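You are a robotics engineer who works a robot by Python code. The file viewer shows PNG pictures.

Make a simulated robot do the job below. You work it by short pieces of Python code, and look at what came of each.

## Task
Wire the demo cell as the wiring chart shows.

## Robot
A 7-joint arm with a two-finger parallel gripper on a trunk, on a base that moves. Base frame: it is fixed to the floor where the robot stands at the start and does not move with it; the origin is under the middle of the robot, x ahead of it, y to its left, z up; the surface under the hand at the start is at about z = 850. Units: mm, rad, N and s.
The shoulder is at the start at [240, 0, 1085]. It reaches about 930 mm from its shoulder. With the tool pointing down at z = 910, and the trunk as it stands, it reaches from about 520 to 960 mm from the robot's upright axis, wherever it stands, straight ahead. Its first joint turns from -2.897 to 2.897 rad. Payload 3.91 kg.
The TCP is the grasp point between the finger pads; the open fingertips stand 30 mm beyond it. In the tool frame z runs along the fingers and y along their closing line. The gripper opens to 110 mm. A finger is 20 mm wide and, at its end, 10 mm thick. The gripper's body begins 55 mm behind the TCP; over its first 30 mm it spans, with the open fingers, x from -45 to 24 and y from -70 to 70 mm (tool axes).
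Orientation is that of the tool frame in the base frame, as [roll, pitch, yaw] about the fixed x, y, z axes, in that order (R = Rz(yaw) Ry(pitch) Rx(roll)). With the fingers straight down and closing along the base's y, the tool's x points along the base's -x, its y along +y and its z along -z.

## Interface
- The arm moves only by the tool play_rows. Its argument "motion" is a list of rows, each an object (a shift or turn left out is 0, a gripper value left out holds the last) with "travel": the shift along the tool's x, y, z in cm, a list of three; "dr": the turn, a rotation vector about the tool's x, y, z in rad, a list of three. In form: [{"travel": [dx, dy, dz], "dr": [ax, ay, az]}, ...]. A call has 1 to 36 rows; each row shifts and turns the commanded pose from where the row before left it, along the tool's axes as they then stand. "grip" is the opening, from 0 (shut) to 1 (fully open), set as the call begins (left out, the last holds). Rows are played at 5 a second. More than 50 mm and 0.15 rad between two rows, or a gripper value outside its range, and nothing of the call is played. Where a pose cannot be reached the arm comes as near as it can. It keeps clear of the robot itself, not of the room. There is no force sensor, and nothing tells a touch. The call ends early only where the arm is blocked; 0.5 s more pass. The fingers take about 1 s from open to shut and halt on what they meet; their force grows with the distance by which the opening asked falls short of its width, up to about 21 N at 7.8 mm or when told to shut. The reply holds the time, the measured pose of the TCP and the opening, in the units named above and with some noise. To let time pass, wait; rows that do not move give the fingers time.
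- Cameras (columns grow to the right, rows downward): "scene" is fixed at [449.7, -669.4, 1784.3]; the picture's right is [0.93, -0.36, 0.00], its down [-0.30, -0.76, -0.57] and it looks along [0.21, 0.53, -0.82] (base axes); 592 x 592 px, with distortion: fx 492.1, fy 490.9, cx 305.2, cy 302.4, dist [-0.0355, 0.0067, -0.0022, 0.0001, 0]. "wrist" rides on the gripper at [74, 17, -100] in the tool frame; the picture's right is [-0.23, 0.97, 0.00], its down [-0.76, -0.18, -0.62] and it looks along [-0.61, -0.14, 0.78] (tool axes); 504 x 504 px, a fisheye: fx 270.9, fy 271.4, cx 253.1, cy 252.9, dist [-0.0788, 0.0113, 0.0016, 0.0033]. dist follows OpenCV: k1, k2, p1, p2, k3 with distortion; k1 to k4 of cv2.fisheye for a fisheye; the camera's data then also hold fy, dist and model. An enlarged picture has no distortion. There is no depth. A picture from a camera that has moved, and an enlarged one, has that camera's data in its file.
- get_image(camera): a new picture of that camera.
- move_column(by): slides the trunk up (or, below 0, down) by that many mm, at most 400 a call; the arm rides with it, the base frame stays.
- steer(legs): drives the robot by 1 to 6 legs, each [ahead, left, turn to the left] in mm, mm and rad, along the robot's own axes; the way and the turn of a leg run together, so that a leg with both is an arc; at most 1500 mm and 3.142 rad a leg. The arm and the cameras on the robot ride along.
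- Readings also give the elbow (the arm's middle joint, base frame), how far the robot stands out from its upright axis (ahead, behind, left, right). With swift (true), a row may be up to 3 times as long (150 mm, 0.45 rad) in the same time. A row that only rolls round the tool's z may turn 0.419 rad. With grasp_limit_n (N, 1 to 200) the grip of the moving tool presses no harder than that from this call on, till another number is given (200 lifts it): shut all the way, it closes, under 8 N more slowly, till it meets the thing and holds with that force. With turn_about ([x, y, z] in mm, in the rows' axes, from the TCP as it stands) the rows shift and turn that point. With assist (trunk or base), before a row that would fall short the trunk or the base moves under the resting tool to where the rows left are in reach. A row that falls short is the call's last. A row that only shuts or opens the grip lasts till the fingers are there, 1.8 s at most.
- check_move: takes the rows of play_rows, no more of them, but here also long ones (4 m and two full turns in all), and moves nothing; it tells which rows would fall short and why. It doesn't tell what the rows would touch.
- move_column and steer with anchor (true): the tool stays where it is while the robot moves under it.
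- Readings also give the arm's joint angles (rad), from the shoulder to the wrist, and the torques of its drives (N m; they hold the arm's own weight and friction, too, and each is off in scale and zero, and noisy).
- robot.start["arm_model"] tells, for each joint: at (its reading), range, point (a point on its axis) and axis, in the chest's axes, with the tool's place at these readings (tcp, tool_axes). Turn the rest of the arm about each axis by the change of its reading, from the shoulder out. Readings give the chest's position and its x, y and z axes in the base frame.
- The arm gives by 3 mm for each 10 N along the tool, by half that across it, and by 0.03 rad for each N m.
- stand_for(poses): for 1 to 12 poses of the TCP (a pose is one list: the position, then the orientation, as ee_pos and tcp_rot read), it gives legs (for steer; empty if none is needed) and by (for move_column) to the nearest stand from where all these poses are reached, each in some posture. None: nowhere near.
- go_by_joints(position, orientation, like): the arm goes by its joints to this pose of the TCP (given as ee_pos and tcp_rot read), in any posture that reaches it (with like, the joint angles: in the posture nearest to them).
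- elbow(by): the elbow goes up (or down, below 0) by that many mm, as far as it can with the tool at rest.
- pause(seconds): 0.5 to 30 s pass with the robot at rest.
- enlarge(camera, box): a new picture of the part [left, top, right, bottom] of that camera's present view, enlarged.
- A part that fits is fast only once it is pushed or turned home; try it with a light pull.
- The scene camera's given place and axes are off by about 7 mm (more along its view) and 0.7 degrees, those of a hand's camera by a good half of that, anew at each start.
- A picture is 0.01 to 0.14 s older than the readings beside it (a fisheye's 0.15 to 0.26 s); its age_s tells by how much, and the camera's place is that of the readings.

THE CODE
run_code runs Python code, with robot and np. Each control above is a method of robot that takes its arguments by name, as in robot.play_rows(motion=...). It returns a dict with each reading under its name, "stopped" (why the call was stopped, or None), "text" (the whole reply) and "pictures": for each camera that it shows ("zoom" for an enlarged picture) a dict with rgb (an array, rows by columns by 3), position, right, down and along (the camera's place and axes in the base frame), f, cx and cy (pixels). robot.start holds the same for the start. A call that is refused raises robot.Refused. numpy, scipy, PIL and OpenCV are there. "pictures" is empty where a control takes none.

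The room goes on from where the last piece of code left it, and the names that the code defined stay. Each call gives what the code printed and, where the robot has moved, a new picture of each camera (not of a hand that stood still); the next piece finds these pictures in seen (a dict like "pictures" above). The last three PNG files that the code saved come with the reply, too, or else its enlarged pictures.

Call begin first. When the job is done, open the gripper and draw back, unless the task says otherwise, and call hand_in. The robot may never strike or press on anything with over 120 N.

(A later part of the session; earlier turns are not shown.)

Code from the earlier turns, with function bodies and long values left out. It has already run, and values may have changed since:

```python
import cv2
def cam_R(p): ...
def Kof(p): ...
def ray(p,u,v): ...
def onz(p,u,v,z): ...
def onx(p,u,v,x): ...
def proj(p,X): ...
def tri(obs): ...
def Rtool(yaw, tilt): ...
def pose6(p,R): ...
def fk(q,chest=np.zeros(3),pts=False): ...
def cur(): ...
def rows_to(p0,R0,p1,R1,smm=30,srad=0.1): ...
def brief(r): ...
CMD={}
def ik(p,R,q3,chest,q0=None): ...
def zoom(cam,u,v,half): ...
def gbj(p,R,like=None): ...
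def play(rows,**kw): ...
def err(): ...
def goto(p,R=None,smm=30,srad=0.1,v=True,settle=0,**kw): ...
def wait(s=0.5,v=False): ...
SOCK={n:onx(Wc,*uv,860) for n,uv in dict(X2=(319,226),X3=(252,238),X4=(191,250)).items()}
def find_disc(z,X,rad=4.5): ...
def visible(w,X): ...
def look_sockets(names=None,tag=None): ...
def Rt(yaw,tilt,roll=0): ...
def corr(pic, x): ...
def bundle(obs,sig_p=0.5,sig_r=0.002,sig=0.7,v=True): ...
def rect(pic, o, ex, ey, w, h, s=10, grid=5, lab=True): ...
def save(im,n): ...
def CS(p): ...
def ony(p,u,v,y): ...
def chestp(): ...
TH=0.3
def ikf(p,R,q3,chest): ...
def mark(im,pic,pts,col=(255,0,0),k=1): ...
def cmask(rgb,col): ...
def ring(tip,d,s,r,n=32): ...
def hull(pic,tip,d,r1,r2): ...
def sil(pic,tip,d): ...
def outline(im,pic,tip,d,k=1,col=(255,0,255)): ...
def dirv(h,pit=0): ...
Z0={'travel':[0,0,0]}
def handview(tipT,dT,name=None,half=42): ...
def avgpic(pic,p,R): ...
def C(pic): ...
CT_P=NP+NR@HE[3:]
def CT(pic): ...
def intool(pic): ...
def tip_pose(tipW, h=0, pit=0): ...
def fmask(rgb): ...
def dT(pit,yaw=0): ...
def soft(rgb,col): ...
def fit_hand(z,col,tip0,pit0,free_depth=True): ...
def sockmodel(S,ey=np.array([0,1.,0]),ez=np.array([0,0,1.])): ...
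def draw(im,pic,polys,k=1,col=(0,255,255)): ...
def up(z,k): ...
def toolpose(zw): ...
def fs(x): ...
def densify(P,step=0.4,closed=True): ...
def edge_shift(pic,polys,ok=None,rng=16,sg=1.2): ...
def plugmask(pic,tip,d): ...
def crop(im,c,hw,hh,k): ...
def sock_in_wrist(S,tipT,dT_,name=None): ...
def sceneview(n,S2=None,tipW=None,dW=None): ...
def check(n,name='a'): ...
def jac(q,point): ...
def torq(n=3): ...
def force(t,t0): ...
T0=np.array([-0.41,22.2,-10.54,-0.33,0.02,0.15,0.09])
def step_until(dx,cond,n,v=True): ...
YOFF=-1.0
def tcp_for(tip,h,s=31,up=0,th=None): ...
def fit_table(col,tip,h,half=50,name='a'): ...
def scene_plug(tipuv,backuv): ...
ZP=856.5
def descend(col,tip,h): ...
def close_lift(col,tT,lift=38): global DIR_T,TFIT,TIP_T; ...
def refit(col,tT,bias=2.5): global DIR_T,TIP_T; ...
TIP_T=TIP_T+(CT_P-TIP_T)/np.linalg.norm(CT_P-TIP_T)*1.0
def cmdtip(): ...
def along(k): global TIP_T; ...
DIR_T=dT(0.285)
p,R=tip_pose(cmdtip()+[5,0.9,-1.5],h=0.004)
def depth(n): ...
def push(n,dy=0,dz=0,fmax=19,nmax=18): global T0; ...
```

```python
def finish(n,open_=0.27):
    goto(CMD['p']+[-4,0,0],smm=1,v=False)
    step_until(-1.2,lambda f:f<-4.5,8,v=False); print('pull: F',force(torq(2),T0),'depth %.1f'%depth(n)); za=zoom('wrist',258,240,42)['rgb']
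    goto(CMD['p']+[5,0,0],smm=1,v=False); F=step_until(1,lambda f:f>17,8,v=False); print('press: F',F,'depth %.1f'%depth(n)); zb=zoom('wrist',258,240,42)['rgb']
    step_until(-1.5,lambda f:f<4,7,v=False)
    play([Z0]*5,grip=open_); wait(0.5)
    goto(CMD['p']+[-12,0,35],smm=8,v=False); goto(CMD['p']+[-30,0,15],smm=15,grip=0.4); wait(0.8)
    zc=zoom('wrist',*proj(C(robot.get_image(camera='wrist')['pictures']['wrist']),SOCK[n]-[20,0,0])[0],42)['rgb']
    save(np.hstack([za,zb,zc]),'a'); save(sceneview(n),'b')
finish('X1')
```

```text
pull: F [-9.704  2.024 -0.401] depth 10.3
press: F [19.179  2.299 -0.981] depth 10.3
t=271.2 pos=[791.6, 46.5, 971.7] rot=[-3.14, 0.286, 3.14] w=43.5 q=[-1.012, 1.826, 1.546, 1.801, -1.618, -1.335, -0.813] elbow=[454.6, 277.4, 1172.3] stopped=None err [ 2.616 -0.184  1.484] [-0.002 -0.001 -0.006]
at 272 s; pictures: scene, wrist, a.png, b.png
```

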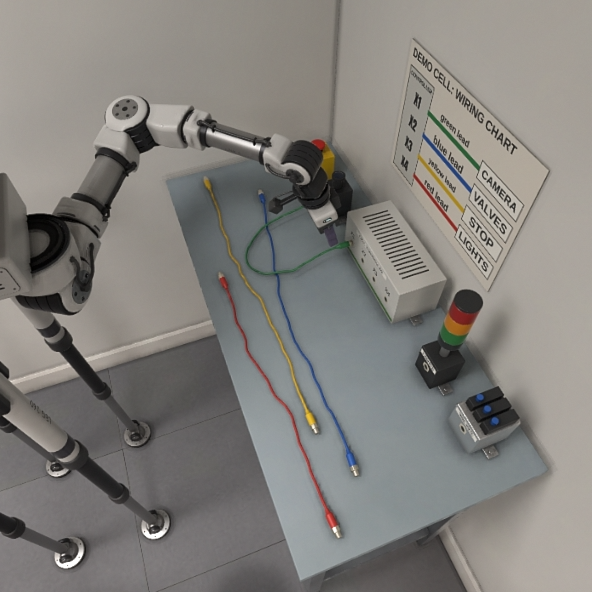

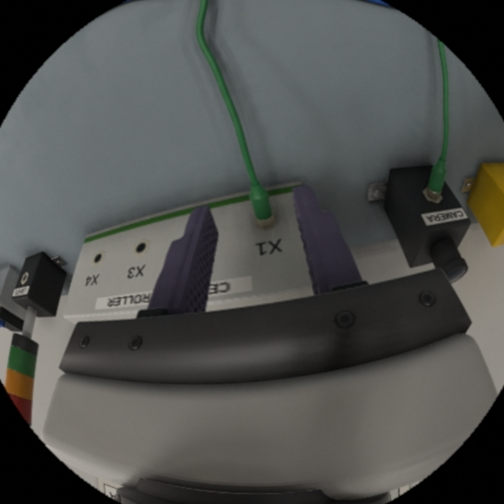

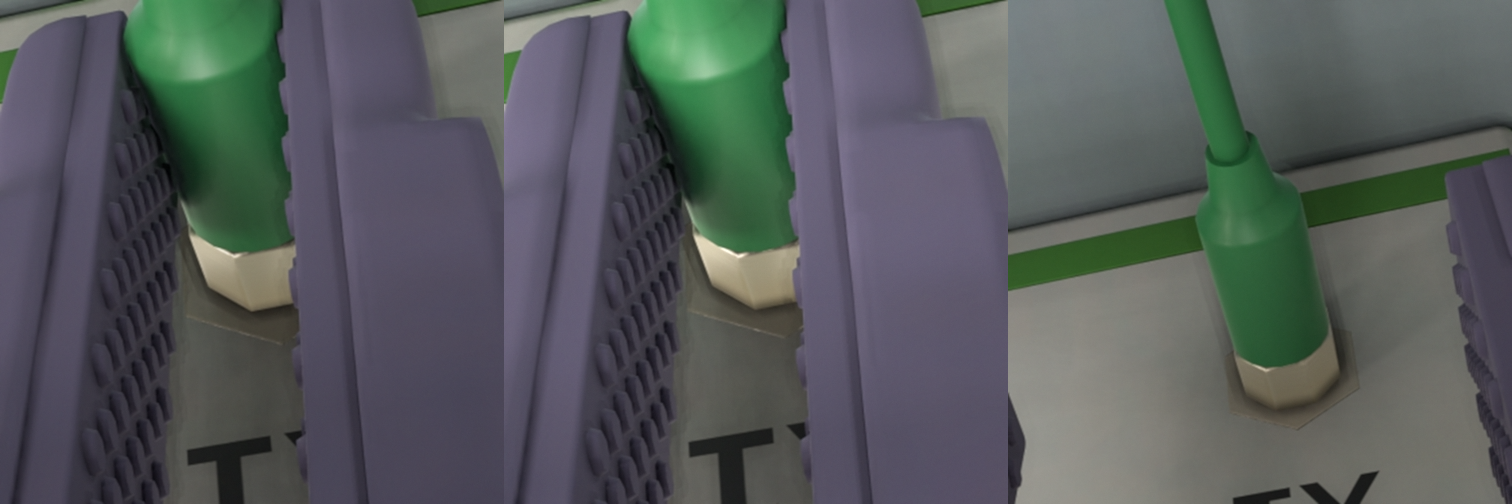

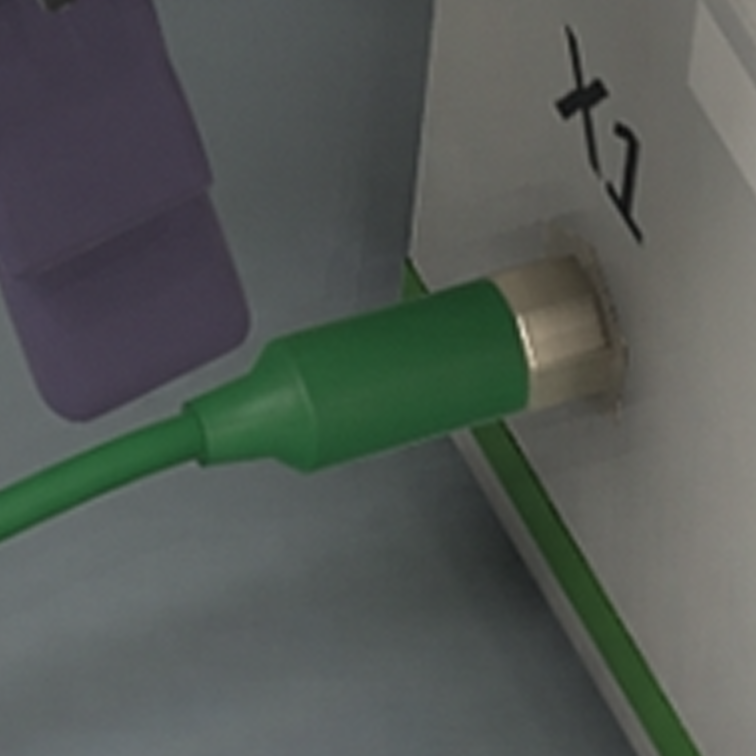

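```python
goto([700,-60,1020],Rtool(0.9,0.3)); goto([720,-90,960],Rtool(np.pi/2,0.5)); wait(1)
zw1=C(zoom('wrist',253,230,130))
goto([720,-350,1020],Rtool(0,0.3)); wait(1)
zs=CS(zoom('scene',285,245,85))
def topview(name='a'):
    s=CS(robot.get_image(camera='scene')['pictures']['scene'])
    im=rect(s,[720,-50,853],[0,-1,0],[-1,0,0],1100,520,1.3,grid=0)
    for y in range(-500,501,100):
        u=int((-50-y+550)*1.3); cv2.line(im,(u,0),(u,8),(255,255,0),1); cv2.putText(im,str(y),(u-12,22),0,.45,(255,255,0),1)
    for x in range(500,951,100):
        v=int((720-x+260)*1.3); cv2.line(im,(0,v),(8,v),(255,255,0),1); cv2.putText(im,str(x),(10,v+4),0,.45,(255,255,0),1)
    save(im,name)
topview('a'); save(zs['rgb'],'b'); save(up(zw1,1.5),'c')
```

```text
t=274.2 pos=[700.1, -61.4, 1020.5] rot=[3.14, 0.299, -2.24] w=43.5 q=[-0.794, 1.943, 1.447, 1.97, -1.698, -1.686, -2.08] elbow=[499.2, 214.4, 1213.9] stopped=None err [ 0.1 -1.4  0.5] [0.    0.002 0.002]
t=276.1 pos=[719.1, -90.8, 959.7] rot=[-3.142, 0.502, -1.574] w=43.5 q=[-0.485, 1.937, 1.735, 1.737, -1.723, -1.826, -2.749] elbow=[552.7, 125.0, 1200.7] stopped=None err [-0.9 -0.8 -0.3] [ 0.002  0.    -0.003]
t=280.8 pos=[717.7, -347.3, 1020.0] rot=[3.139, 0.301, 3.139] w=43.5 q=[-0.115, 1.883, 1.539, 1.566, -1.583, -1.569, -1.452] elbow=[583.2, 9.0, 1192.0] stopped=None err [-2.3  2.7 -0. ] [ 0.002 -0.001 -0.002]
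at 282 s; pictures: scene, wrist, a.png, b.png, c.png
```

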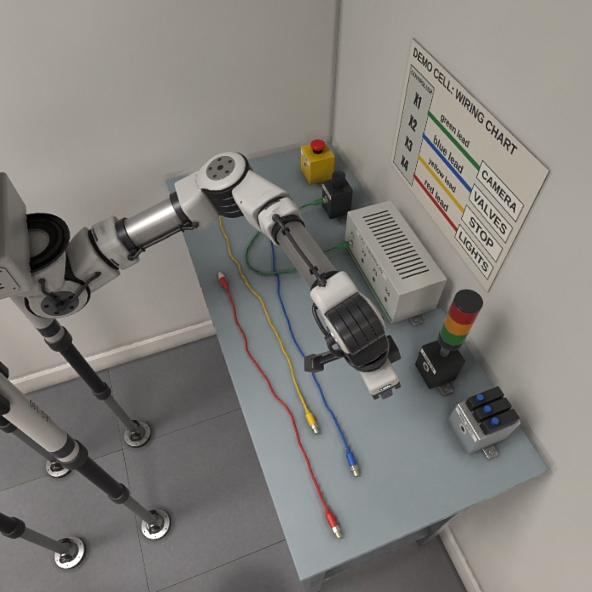

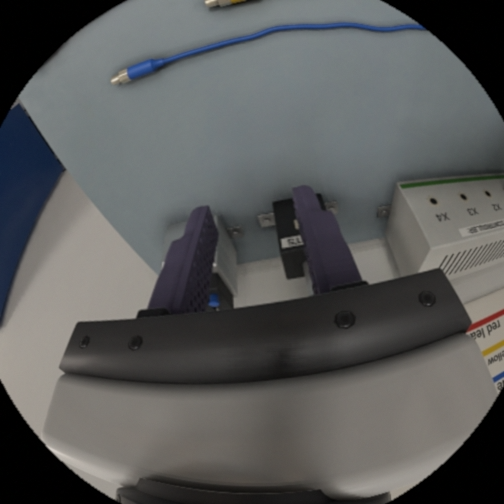

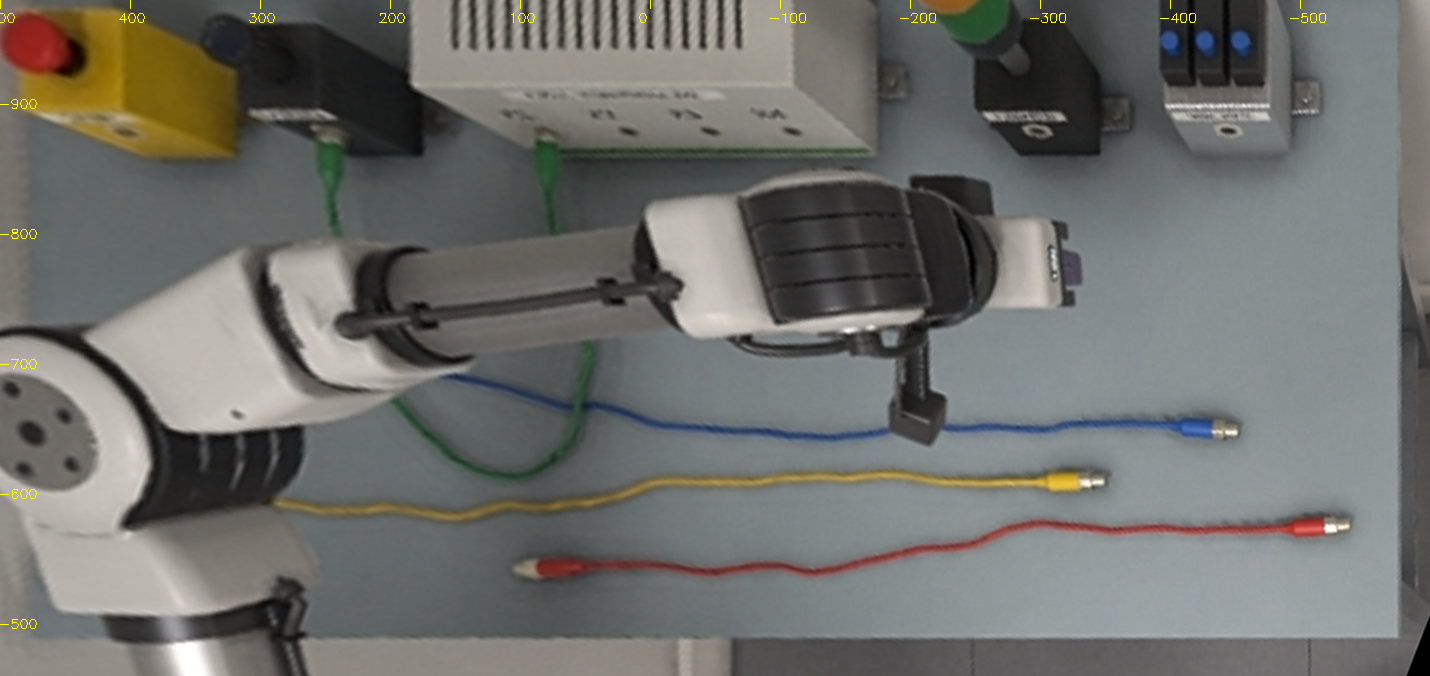

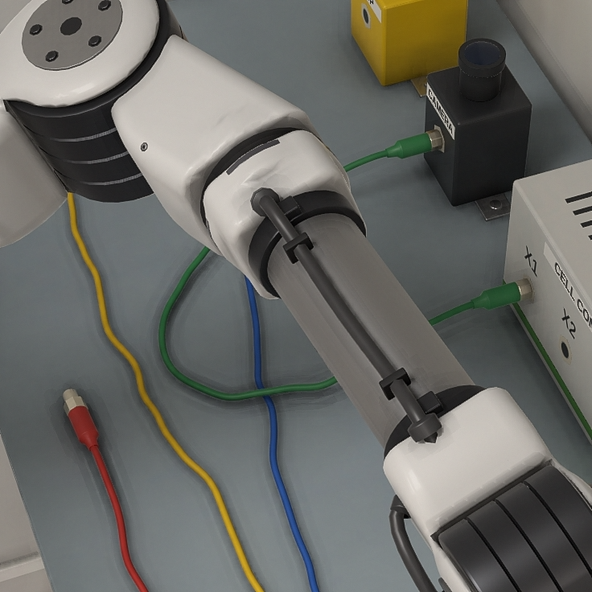

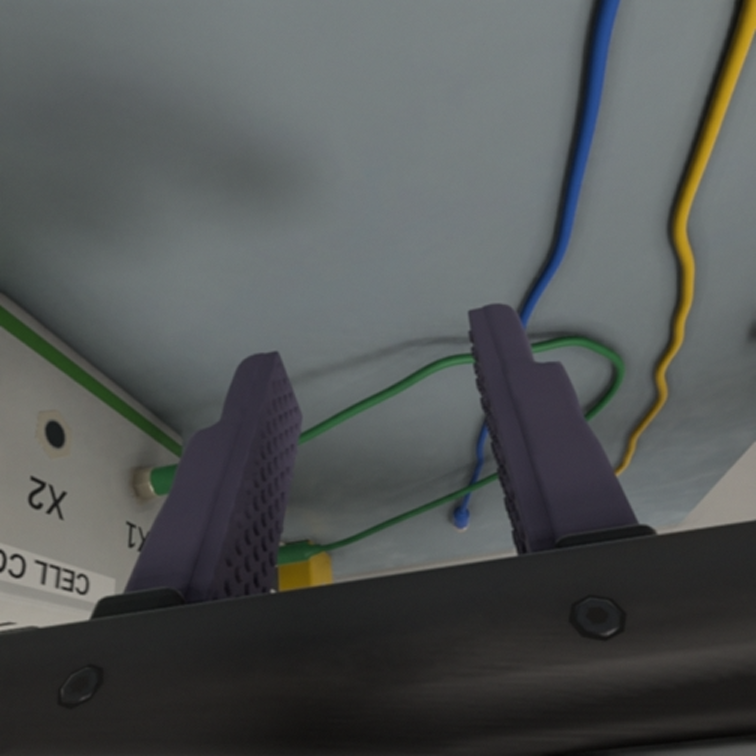

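```python
goto([700,50,1010],Rtool(0.8,TH),grip=0.33)
tip,h=scene_plug((260,191),(264,207))
p,R=tcp_for(tip,h,up=70); goto(p,R); tip,h=fit_table('b',tip,h)
p,R=tcp_for(tip,h,up=40); goto(p,R); tip,h=fit_table('b',tip,h)
```

```text
t=285.1 pos=[701.5, 50.1, 1010.5] rot=[-3.14, 0.303, -2.351] w=36.5 q=[-1.093, 1.883, 1.408, 2.042, -1.625, -1.623, -1.758] elbow=[430.0, 287.1, 1196.1] stopped=None err [1.5 0.1 0.5] [ 0.001 -0.003 -0.01 ]
rough tip [721.628 335.683 856.5  ] h 1.4204717705131753
t=287.4 pos=[715.1, 296.9, 955.0] rot=[-3.141, 0.301, -1.724] w=36.5 q=[-1.332, 1.791, 1.587, 1.703, -1.492, -1.59, -1.785] elbow=[356.3, 334.0, 1157.1] stopped=None err [ 0.294 -0.422  2.8  ] [ 0.001 -0.001 -0.003]
tip [723.234 339.85  856.5  ] heading 1.451 score -519
t=289.0 pos=[719.0, 301.4, 922.8] rot=[-3.141, 0.302, -1.695] w=36.5 q=[-1.316, 1.758, 1.641, 1.689, -1.456, -1.555, -1.822] elbow=[363.8, 330.7, 1144.9] stopped=None err [1.403 0.103 0.6  ] [ 0.002 -0.001 -0.005]
tip [722.562 340.906 856.5  ] heading 1.457 score -528
at 290 s; pictures: scene, wrist, a.png
```

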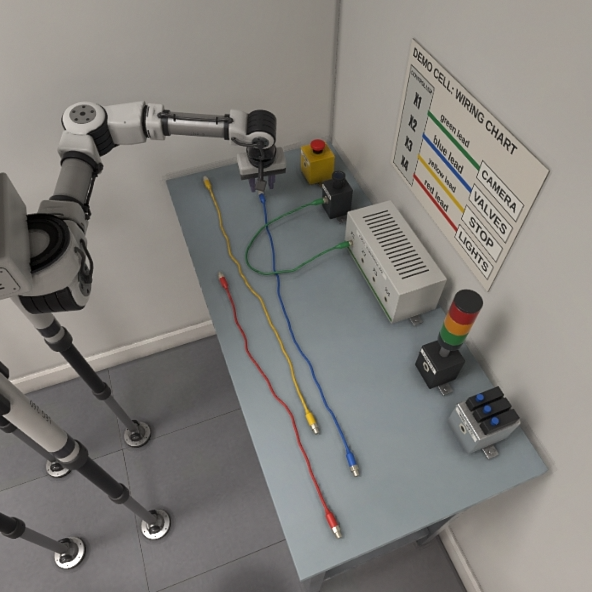

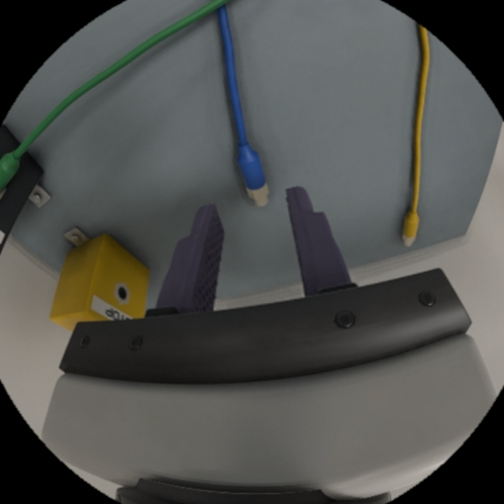

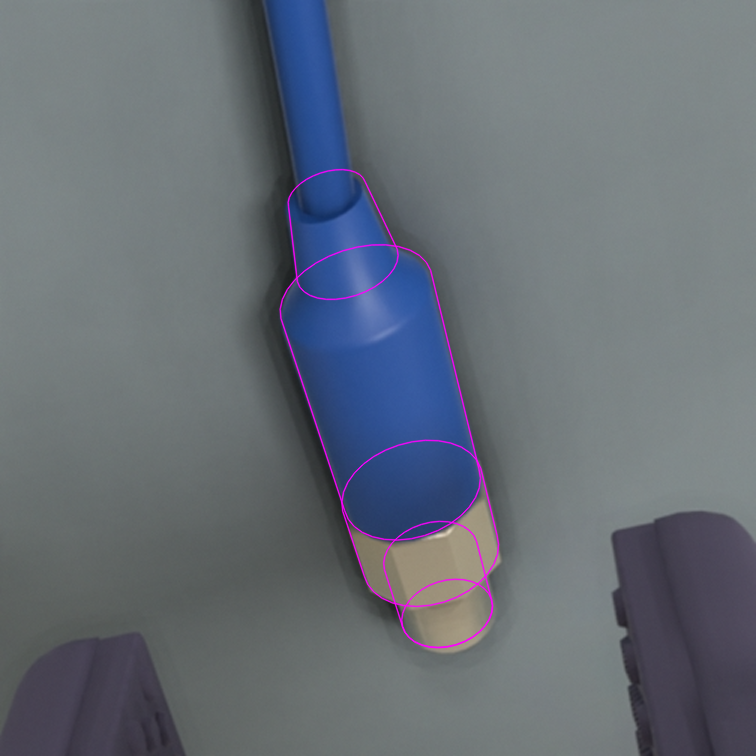

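```python
def tcp_for(tip,h,s=31,up=0,th=None):
    th=TH if th is None else th
    R=Rtool(h,th); zt=881.8+(10*np.sin(th)+30*np.cos(th))-(10*np.sin(.3)+30*np.cos(.3)); t=(zt-ZP)/np.cos(th)
    return tip-s*dirv(h)-R@np.array([0,YOFF,t])+[0,0,up],R
def refit(col,tT,bias=4.2):
    global TIP_T,DIR_T
    zt=CT(zoom('wrist',250,222,42)); t1,d1=fit_hand(zt,col,tT,0.29)
    u=(CT_P-t1)/np.linalg.norm(CT_P-t1); k=(tT-t1)@u; print('table/prior tip',tT,'its offset along the ray from the size fit %.2f'%k,'across',(tT-t1)-k*u)
    TIP_T=t1+u*(0.4*bias+0.6*k); DIR_T=dT((np.arctan2(d1[2],-d1[0])+0.3)/2); save(outline(up(zt,1.5),zt,TIP_T,DIR_T,1.5),'b'); print('TIP_T',TIP_T,DIR_T)
tip,h,tT,dd=descend('b',tip,h)
close_lift('b',tT,lift=20)
```

```text
tip [721.988 340.097 856.5  ] heading 1.459 score -525
t=292.9 pos=[718.7, 301.9, 884.7] rot=[3.141, 0.302, -1.687] w=36.5 q=[-1.311, 1.707, 1.698, 1.695, -1.4, -1.51, -1.852] elbow=[365.1, 336.5, 1127.4] stopped=None err [2.032 0.276 2.2  ] [ 0.002  0.    -0.004]
tip [722.643 339.831 856.5  ] heading 1.457 score -506
 off [-0.577 -0.431 -2.628] s31 in tool [ 1.311 -0.462 28.845] [-0.955  0.002  0.298] tq [-0.67, 21.07, -9.78, -0.27, 0.22, -0.21, 0.05]
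tip [722.385 339.883 856.5  ] heading 1.458 score -508
 off [-0.106  0.909 -0.876] s31 in tool [-0.546 -0.774 27.584] [-0.955  0.003  0.297] tq [-0.54, 21.16, -9.81, -0.01, 0.22, -0.18, 0.03]
tip [722.663 339.519 856.5  ] heading 1.452 score -500
 off [-0.79  -0.906 -0.113] s31 in tool [ 1.04  -0.354 26.295] [-0.955 -0.003  0.298] tq [-0.42, 21.3, -10.04, -0.34, 0.25, -0.19, 0.04]
t=298.6 pos=[718.8, 302.9, 881.6] rot=[3.141, 0.302, -1.687] w=12.6 q=[-1.312, 1.703, 1.7, 1.696, -1.395, -1.508, -1.854] elbow=[364.3, 337.8, 1126.2] stopped=None err [2.712 0.87  1.119] [ 0.002  0.    -0.004]
t=299.6 pos=[719.0, 303.0, 902.4] rot=[3.141, 0.302, -1.687] w=12.6 q=[-1.316, 1.723, 1.667, 1.691, -1.419, -1.536, -1.838] elbow=[363.4, 336.6, 1134.8] stopped=None err [2.912 0.97  1.919] [ 0.002  0.    -0.004]
in hand: s31 [-1.309 -0.747 29.196] pitch 0.302 tip [-30.907  -0.747  38.413] -435.0
table/prior tip [-28.556  -1.     35.519] its offset along the ray from the size fit 3.68 across [ 0.149 -0.612  0.037]
TIP_T [-28.582  -0.368  35.318] [-0.955  0.     0.296]
at 300 s; pictures: scene, wrist, a.png, b.png
```

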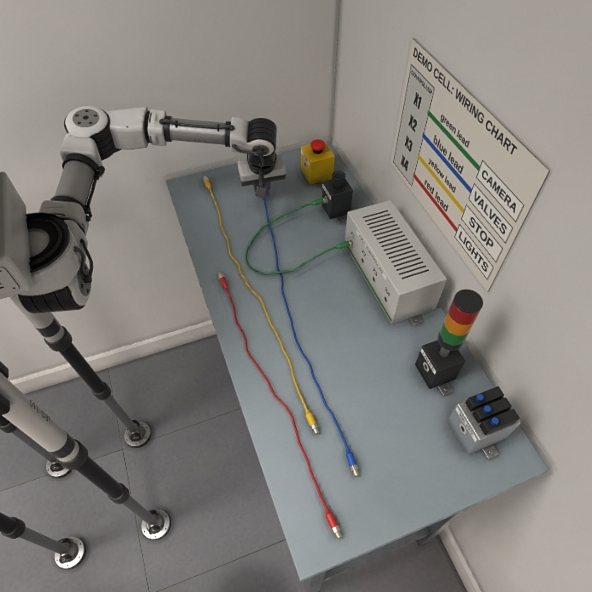

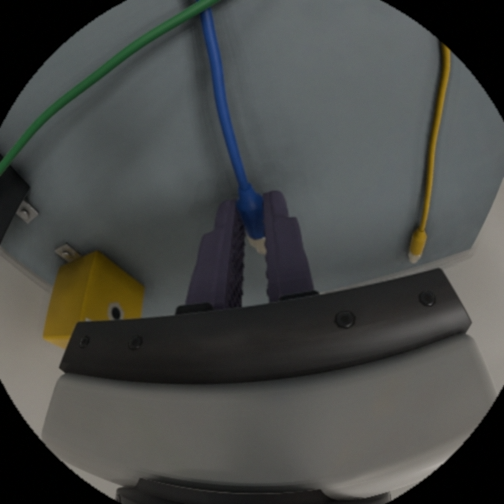

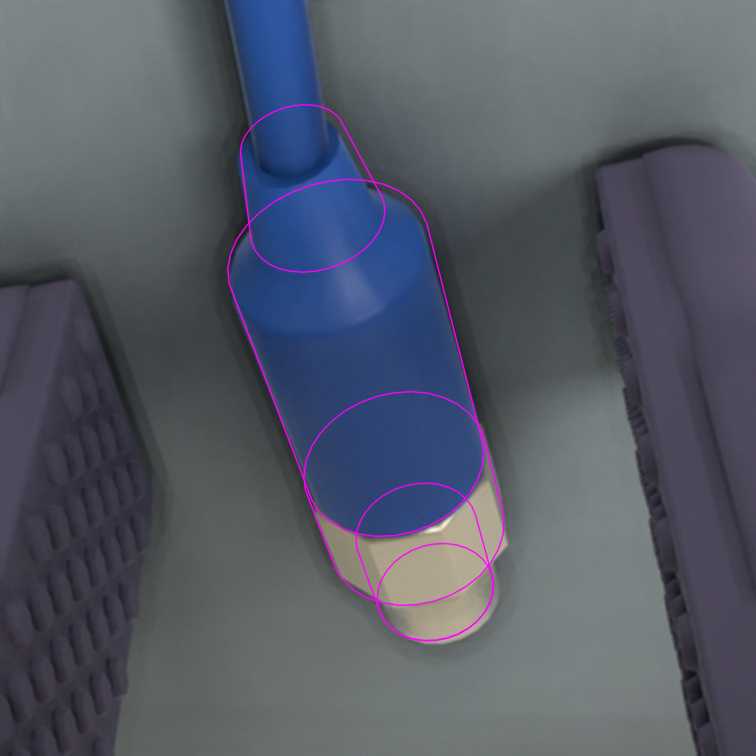

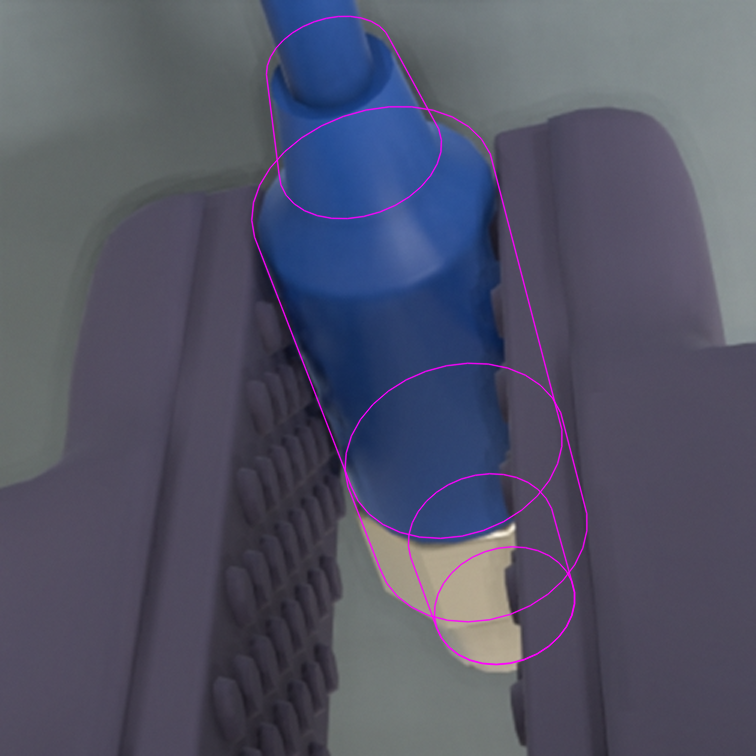

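```python
def chk(p,R):
    rows=rows_to(CMD['p'],CMD['R'],p,R,45,0.14); t=robot.check_move(motion=rows[:36])['text']; print(t); return t
goto([680,290,950],Rtool(1.6,TH),smm=10)
chk([545,260,1000],Rtool(1.7,TH)); goto([545,260,1000],Rtool(1.7,TH),smm=10); wait(1)
z=zoom('scene',265,245,85)
```

```text
t=302.2 pos=[680.9, 288.9, 951.9] rot=[3.14, 0.306, -1.546] w=12.6 q=[-1.382, 1.805, 1.587, 1.798, -1.517, -1.635, -2.002] elbow=[340.4, 337.6, 1161.4] stopped=None err [ 0.9 -1.1  1.9] [ 0.006  0.002 -0.004]
every row is in reach
t=305.7 pos=[545.8, 260.3, 1002.0] rot=[-3.14, 0.306, -1.444] w=12.6 q=[-1.731, 1.892, 1.379, 2.201, -1.689, -1.707, -2.18] elbow=[222.4, 341.2, 1197.3] stopped=None err [0.8 0.3 2. ] [ 0.006 -0.001 -0.003]
at 307 s; pictures: scene, wrist, 636_zoom.png
```

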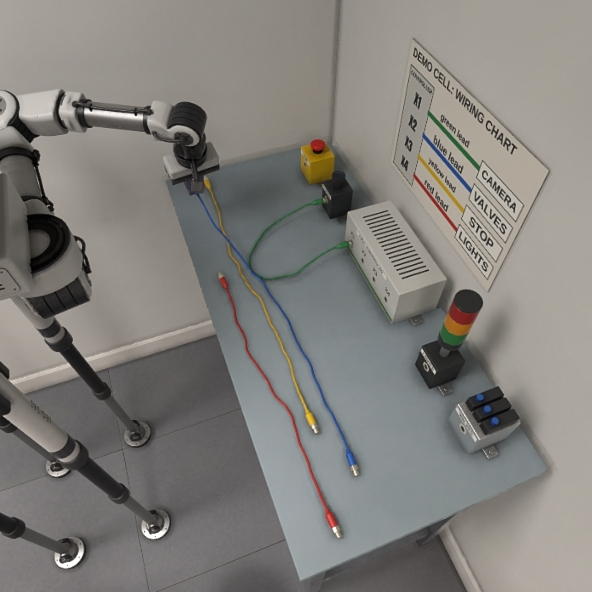

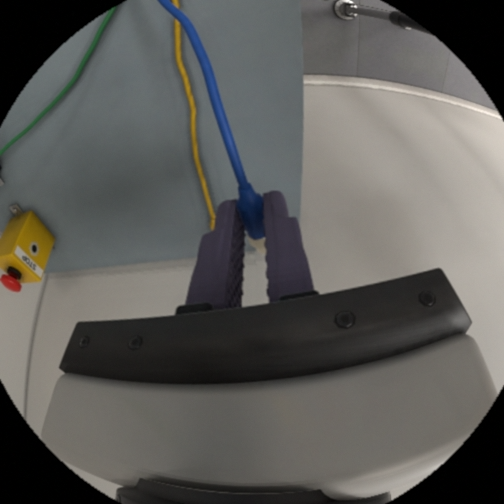

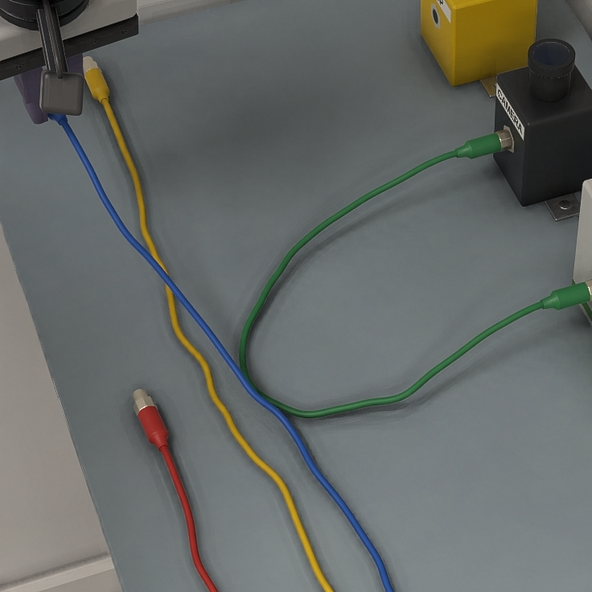

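```python
goto([620,230,1050],Rtool(1.5,TH),smm=15)
goto([760,130,1040],Rtool(0.9,TH),smm=15)
goto([770,0,1020],Rtool(0.3,TH),smm=12); wait(1)
```

```text
t=308.5 pos=[619.7, 229.4, 1051.5] rot=[3.136, 0.302, -1.644] w=12.6 q=[-1.51, 1.939, 1.34, 2.012, -1.73, -1.752, -2.021] elbow=[292.8, 329.5, 1219.4] stopped=None err [-0.3 -0.6  1.5] [ 0.002  0.005 -0.001]
t=311.3 pos=[761.6, 128.3, 1040.3] rot=[-3.14, 0.301, -2.248] w=12.6 q=[-1.094, 1.885, 1.433, 1.758, -1.604, -1.644, -1.569] elbow=[427.0, 286.6, 1201.2] stopped=None err [ 1.6 -1.7  0.3] [-0.    -0.002 -0.007]
t=314.0 pos=[770.5, -0.6, 1020.0] rot=[3.138, 0.302, -2.855] w=12.6 q=[-0.916, 1.833, 1.417, 1.845, -1.578, -1.55, -1.239] elbow=[477.1, 255.5, 1176.2] stopped=None err [ 0.5 -0.6  0. ] [ 0.004 -0.001 -0.012]
at 315 s; pictures: scene, wrist
```

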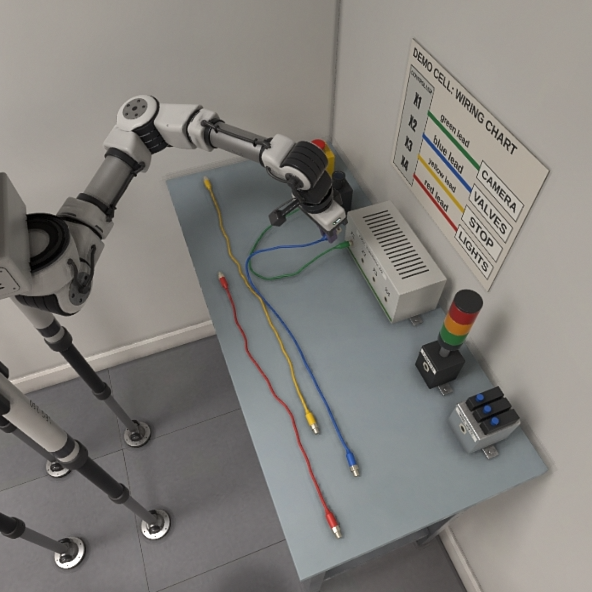

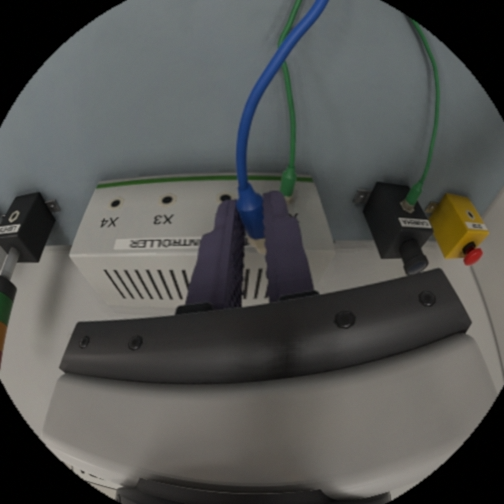

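```python
p,R=tip_pose(SOCK['X2']+[-32,0,60]); goto(p,R,smm=10,srad=0.06)
p,R=tip_pose(SOCK['X2']+[-28,0,0]); goto(p,R,smm=10); wait(0.5)
refit('b',TIP_T)
p,R=tip_pose(SOCK['X2']+[-10,0,0]); goto(p,R,smm=5); wait(1,True); dlt=check('X2','a')
```

```text
t=316.6 pos=[789.6, -15.4, 978.1] rot=[3.134, 0.298, 3.136] w=12.6 q=[-0.89, 1.749, 1.468, 1.813, -1.525, -1.454, -0.942] elbow=[489.8, 251.6, 1148.3] stopped=None err [-0.596 -0.324 -1.477] [ 0.007  0.003 -0.003]
t=318.5 pos=[794.4, -15.5, 917.4] rot=[3.136, 0.301, 3.128] w=12.6 q=[-0.885, 1.681, 1.569, 1.829, -1.431, -1.37, -0.958] elbow=[495.0, 255.4, 1119.6] stopped=None err [ 0.204 -0.424 -2.177] [ 0.005 -0.    -0.012]
in hand: s31 [-2.408 -1.15  31.045] pitch 0.279 tip [-32.212  -1.15   39.572] -402.5
table/prior tip [-28.582  -0.368  35.318] its offset along the ray from the size fit 5.63 across [0.255 0.225 0.22 ]
TIP_T [-29.18   -0.65   35.553] [-0.958  0.     0.285]
t=320.1 pos=[810.9, -15.7, 919.3] rot=[3.133, 0.289, 3.128] w=12.6 q=[-0.848, 1.676, 1.567, 1.756, -1.442, -1.381, -0.918] elbow=[501.6, 246.1, 1118.7] stopped=None err [-0.951 -0.906 -0.769] [ 0.008  0.    -0.011]
t=321.1 pos=[810.8, -15.5, 919.2] rot=[3.133, 0.289, 3.128] w=12.6 q=[-0.848, 1.676, 1.569, 1.758, -1.44, -1.381, -0.92] elbow=[501.6, 246.1, 1118.7] stopped=None err [-1.051 -0.706 -0.869] [ 0.008  0.    -0.011]
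socket seen at [859.962 -14.749 894.333] tip at [849.219 -16.382 893.725] dir [ 1.    -0.012  0.001] socket-tip [10.743  1.633  0.608] | tool est-cmd [-0.764 -0.691 -0.633]
torques [-0.48, 20.78, -10.47, -0.07, 0.15, 0.08, 0.04]
at 321 s; pictures: scene, wrist, b.png, a.png
```

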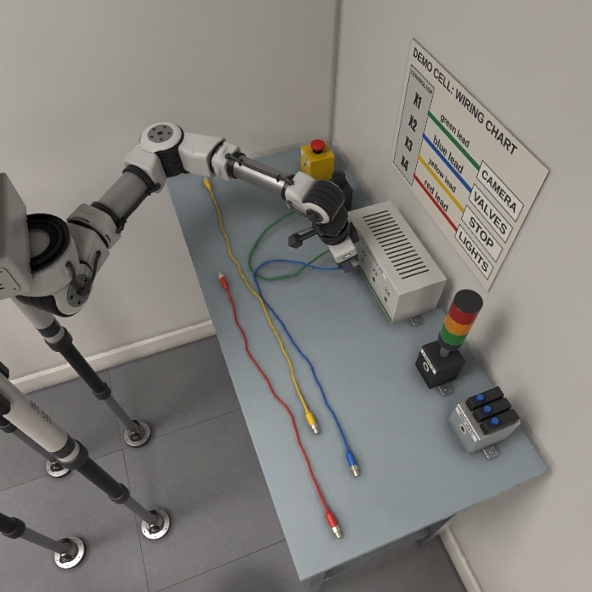

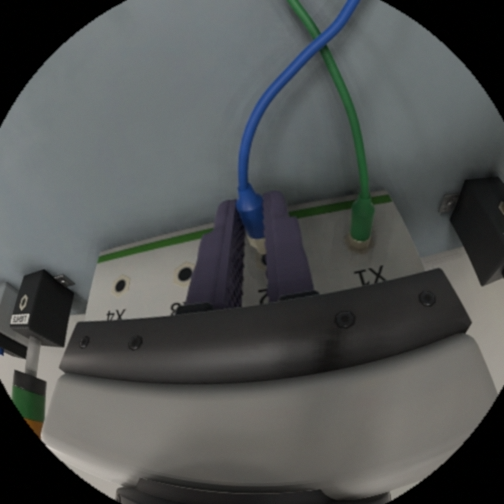

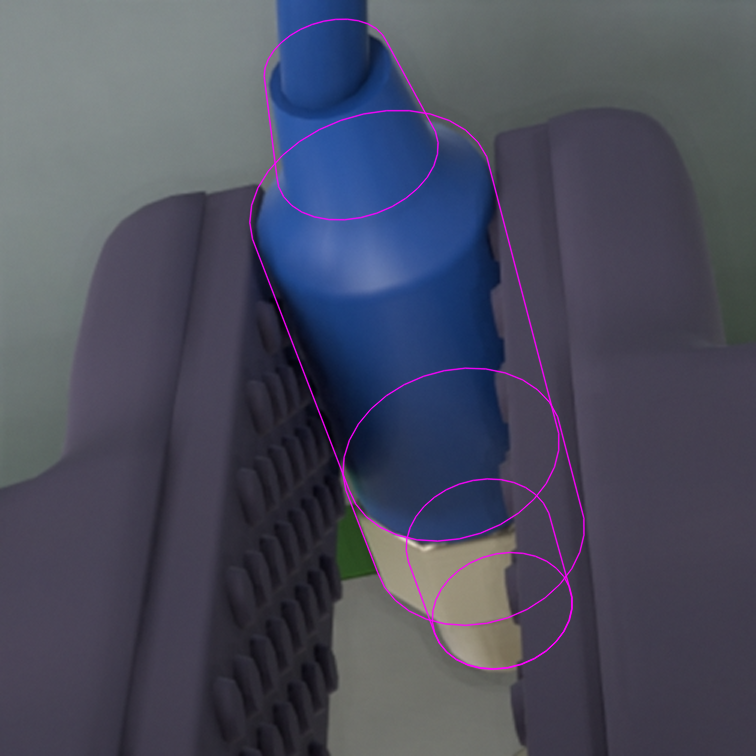

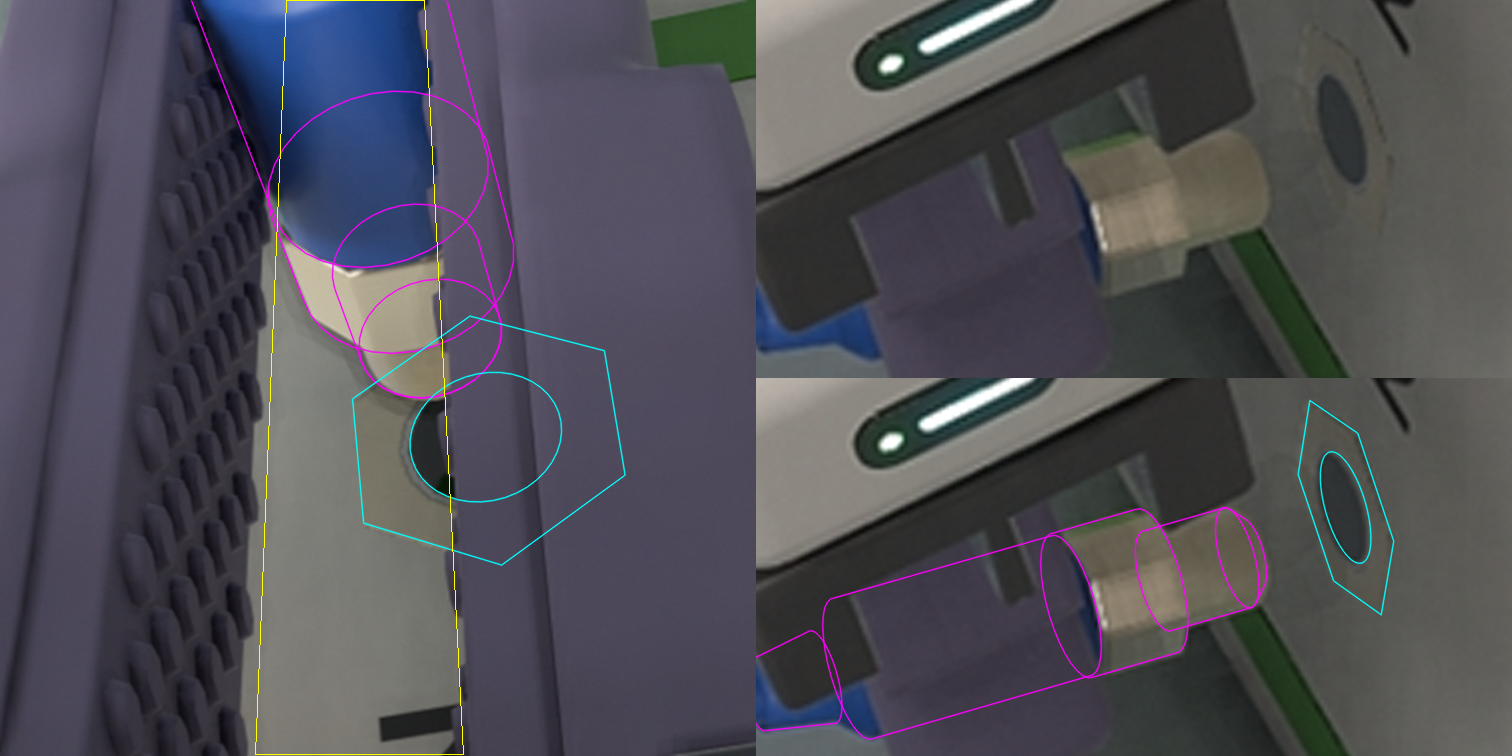

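```python
def align(n,dlt,gap=4,dh=0,name='b'):
    h0=np.arctan2(*(CMD['R']@DIR_T)[[1,0]])
    p,R=tip_pose(cmdtip()+[dlt[0]-gap,dlt[1],dlt[2]],h=h0+dh); goto(p,R,smm=2,srad=0.015,v=False); wait(1); return check(n,name)
dlt=align('X2',dlt,dh=0.008)
if abs(dlt[1])<1.2 and abs(dlt[2])<1.2:
    F,d=push('X2',dlt[1],dlt[2]*.7); dlt=check('X2','a')
```

```text
socket seen at [859.962 -15.52  894.174] tip at [856.25  -15.967 894.628] dir [ 1.    -0.004  0.001] socket-tip [ 3.711  0.447 -0.454] | tool est-cmd [-0.466 -1.859 -0.322]
torques [-0.27, 20.78, -10.23, 0.0, 0.16, 0.05, 0.02]
  cmd depth -1.3 seen -0.3 F [ 0.016  0.186 -0.05 ]
  cmd depth 0.2 seen 0.4 F [ 2.273  2.278 -0.269]
  cmd depth 1.7 seen 1.6 F [2.512 1.91  0.463]
  cmd depth 3.2 seen 2.1 F [4.855 1.549 1.155]
  cmd depth 4.7 seen 3.3 F [4.87  1.413 0.769]
  cmd depth 6.2 seen 3.8 F [6.678 0.695 1.043]
  cmd depth 7.7 seen 4.7 F [8.9   1.371 0.855]
  cmd depth 9.2 seen 4.0 F [13.157  2.301  1.264]
  cmd depth 10.7 seen 4.4 F [14.09   2.343 -0.174]
  cmd depth 12.2 seen 8.6 F [10.457  1.574  1.8  ]
  cmd depth 13.7 seen 10.7 F [10.78   1.404  1.886]
  cmd depth 15.2 seen 10.7 F [16.08   1.016  2.186]
  cmd depth 16.7 seen 10.8 F [19.517  1.758  2.745]
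socket seen at [859.962 -14.366 896.035] tip at [870.838 -15.315 895.059] dir [ 1.     0.    -0.018] socket-tip [-10.877   0.949   0.977] | tool est-cmd [-5.387 -1.86   1.144]
torques [-0.75, 24.44, -13.63, -3.67, 4.53, 2.44, 0.01]
at 348 s; pictures: scene, wrist, b.png, a.png
```

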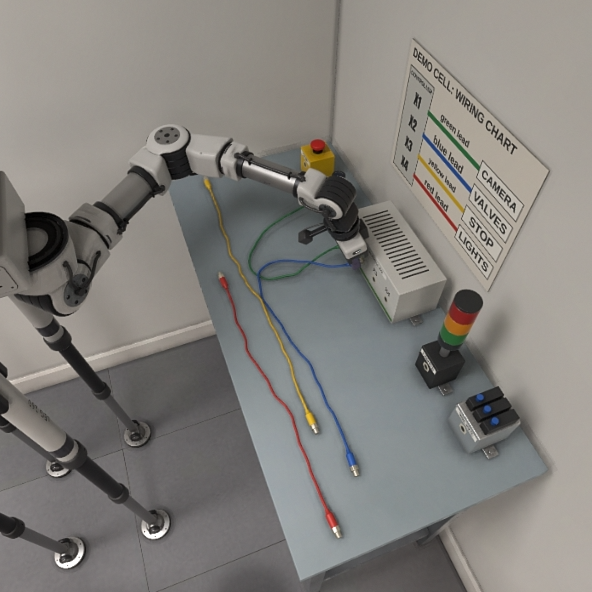

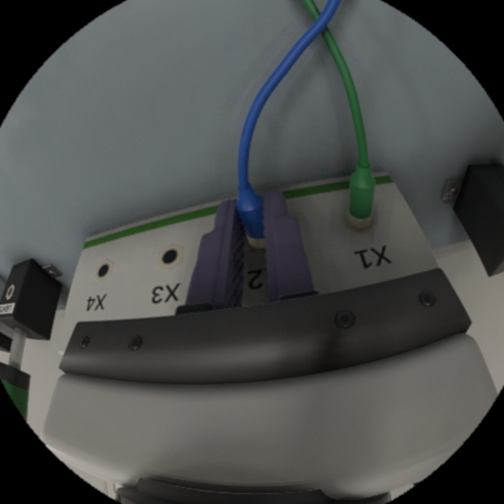

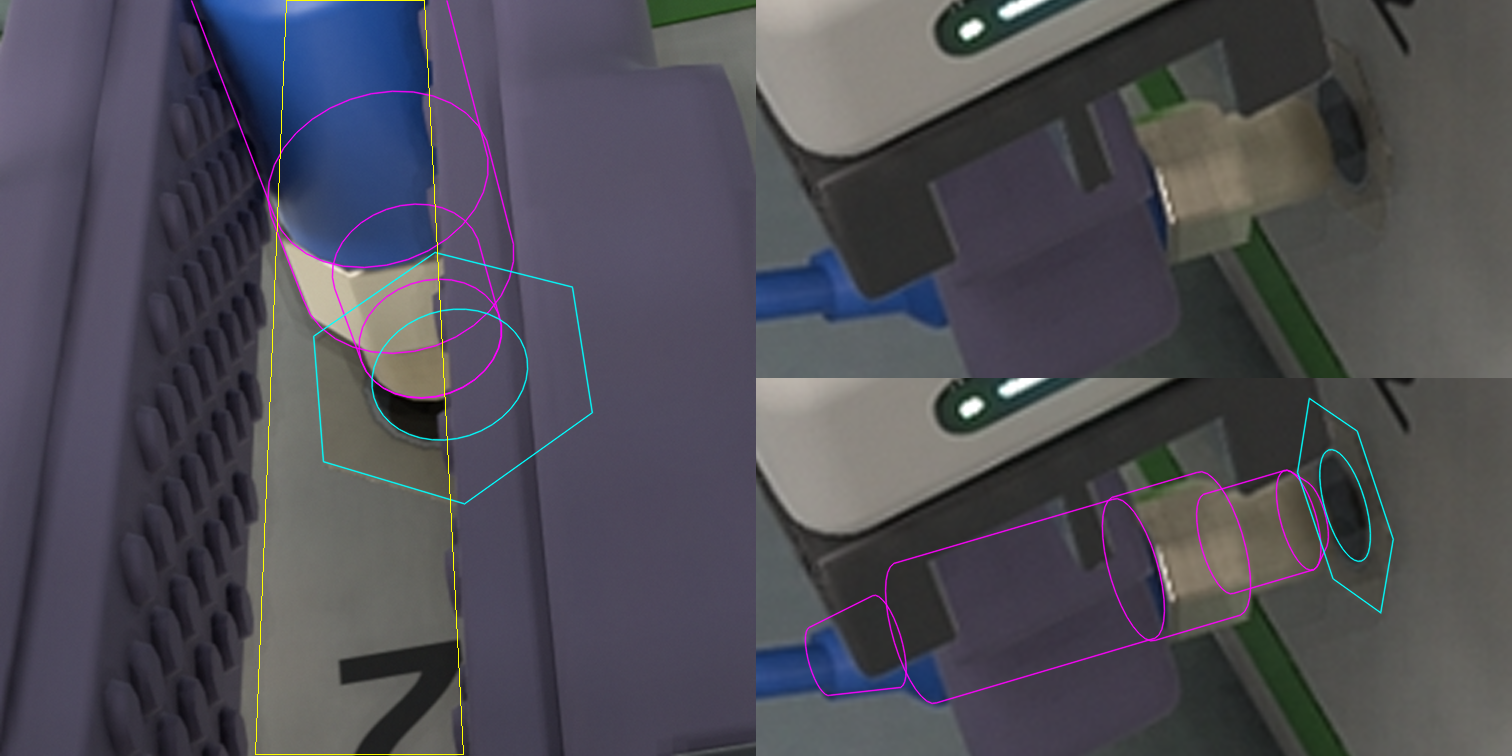

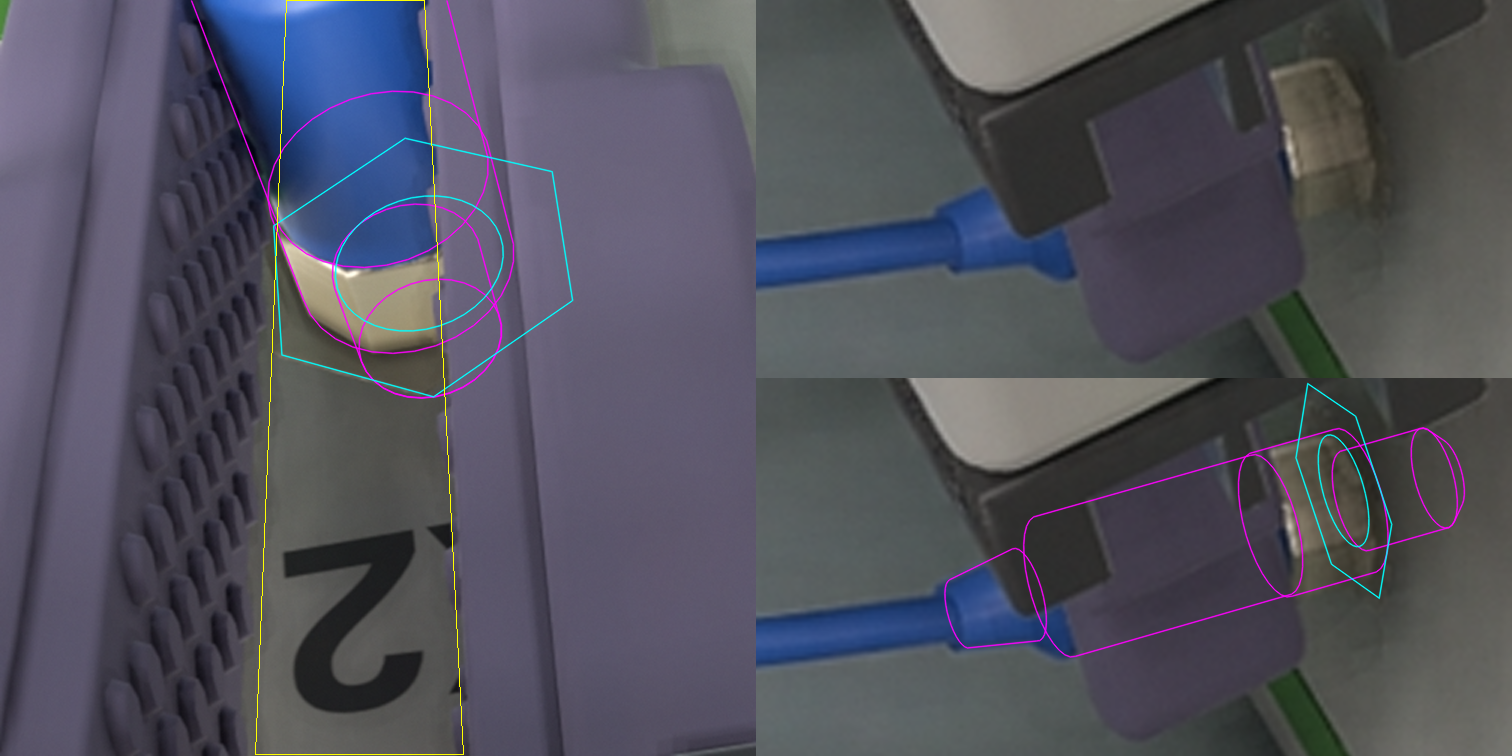

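```python
finish('X2')
goto([700,-250,1000],Rtool(-0.8,TH),grip=0.33)
tip,h=scene_plug((356,477),(347,450))
p,R=tcp_for(tip,h,up=45); goto(p,R); tip,h=fit_table('b',tip,h,name='c')
```

```text
pull: F [-10.491   1.738   0.103] depth 9.8
press: F [20.142  3.003  1.608] depth 10.0
t=376.4 pos=[790.9, -12.9, 970.1] rot=[3.137, 0.289, 3.139] w=43.5 q=[-0.892, 1.747, 1.496, 1.813, -1.524, -1.431, -0.942] elbow=[486.9, 252.4, 1147.9] stopped=None err [ 0.31   0.118 -0.259] [ 0.004  0.    -0.009]
t=379.5 pos=[696.9, -249.5, 1000.8] rot=[3.138, 0.295, 2.336] w=36.6 q=[-0.504, 1.759, 1.417, 1.894, -1.628, -1.414, -0.613] elbow=[563.7, 138.3, 1158.5] stopped=None err [-3.1  0.5  0.8] [ 0.006  0.001 -0.005]
rough tip [ 645.516 -455.726  856.5  ] h -1.6696337549185392
t=382.0 pos=[649.7, -418.8, 922.1] rot=[-3.141, 0.298, 1.462] w=36.6 q=[-0.096, 1.573, 1.504, 1.614, -1.627, -1.342, 0.166] elbow=[601.4, 0.2, 1096.8] stopped=None err [-0.643 -1.612 -4.7  ] [ 0.002  0.    -0.01 ]
tip [ 647.711 -454.499  856.5  ] heading -1.657 score -571
at 383 s; pictures: scene, wrist, a.png, b.png, c.png
```

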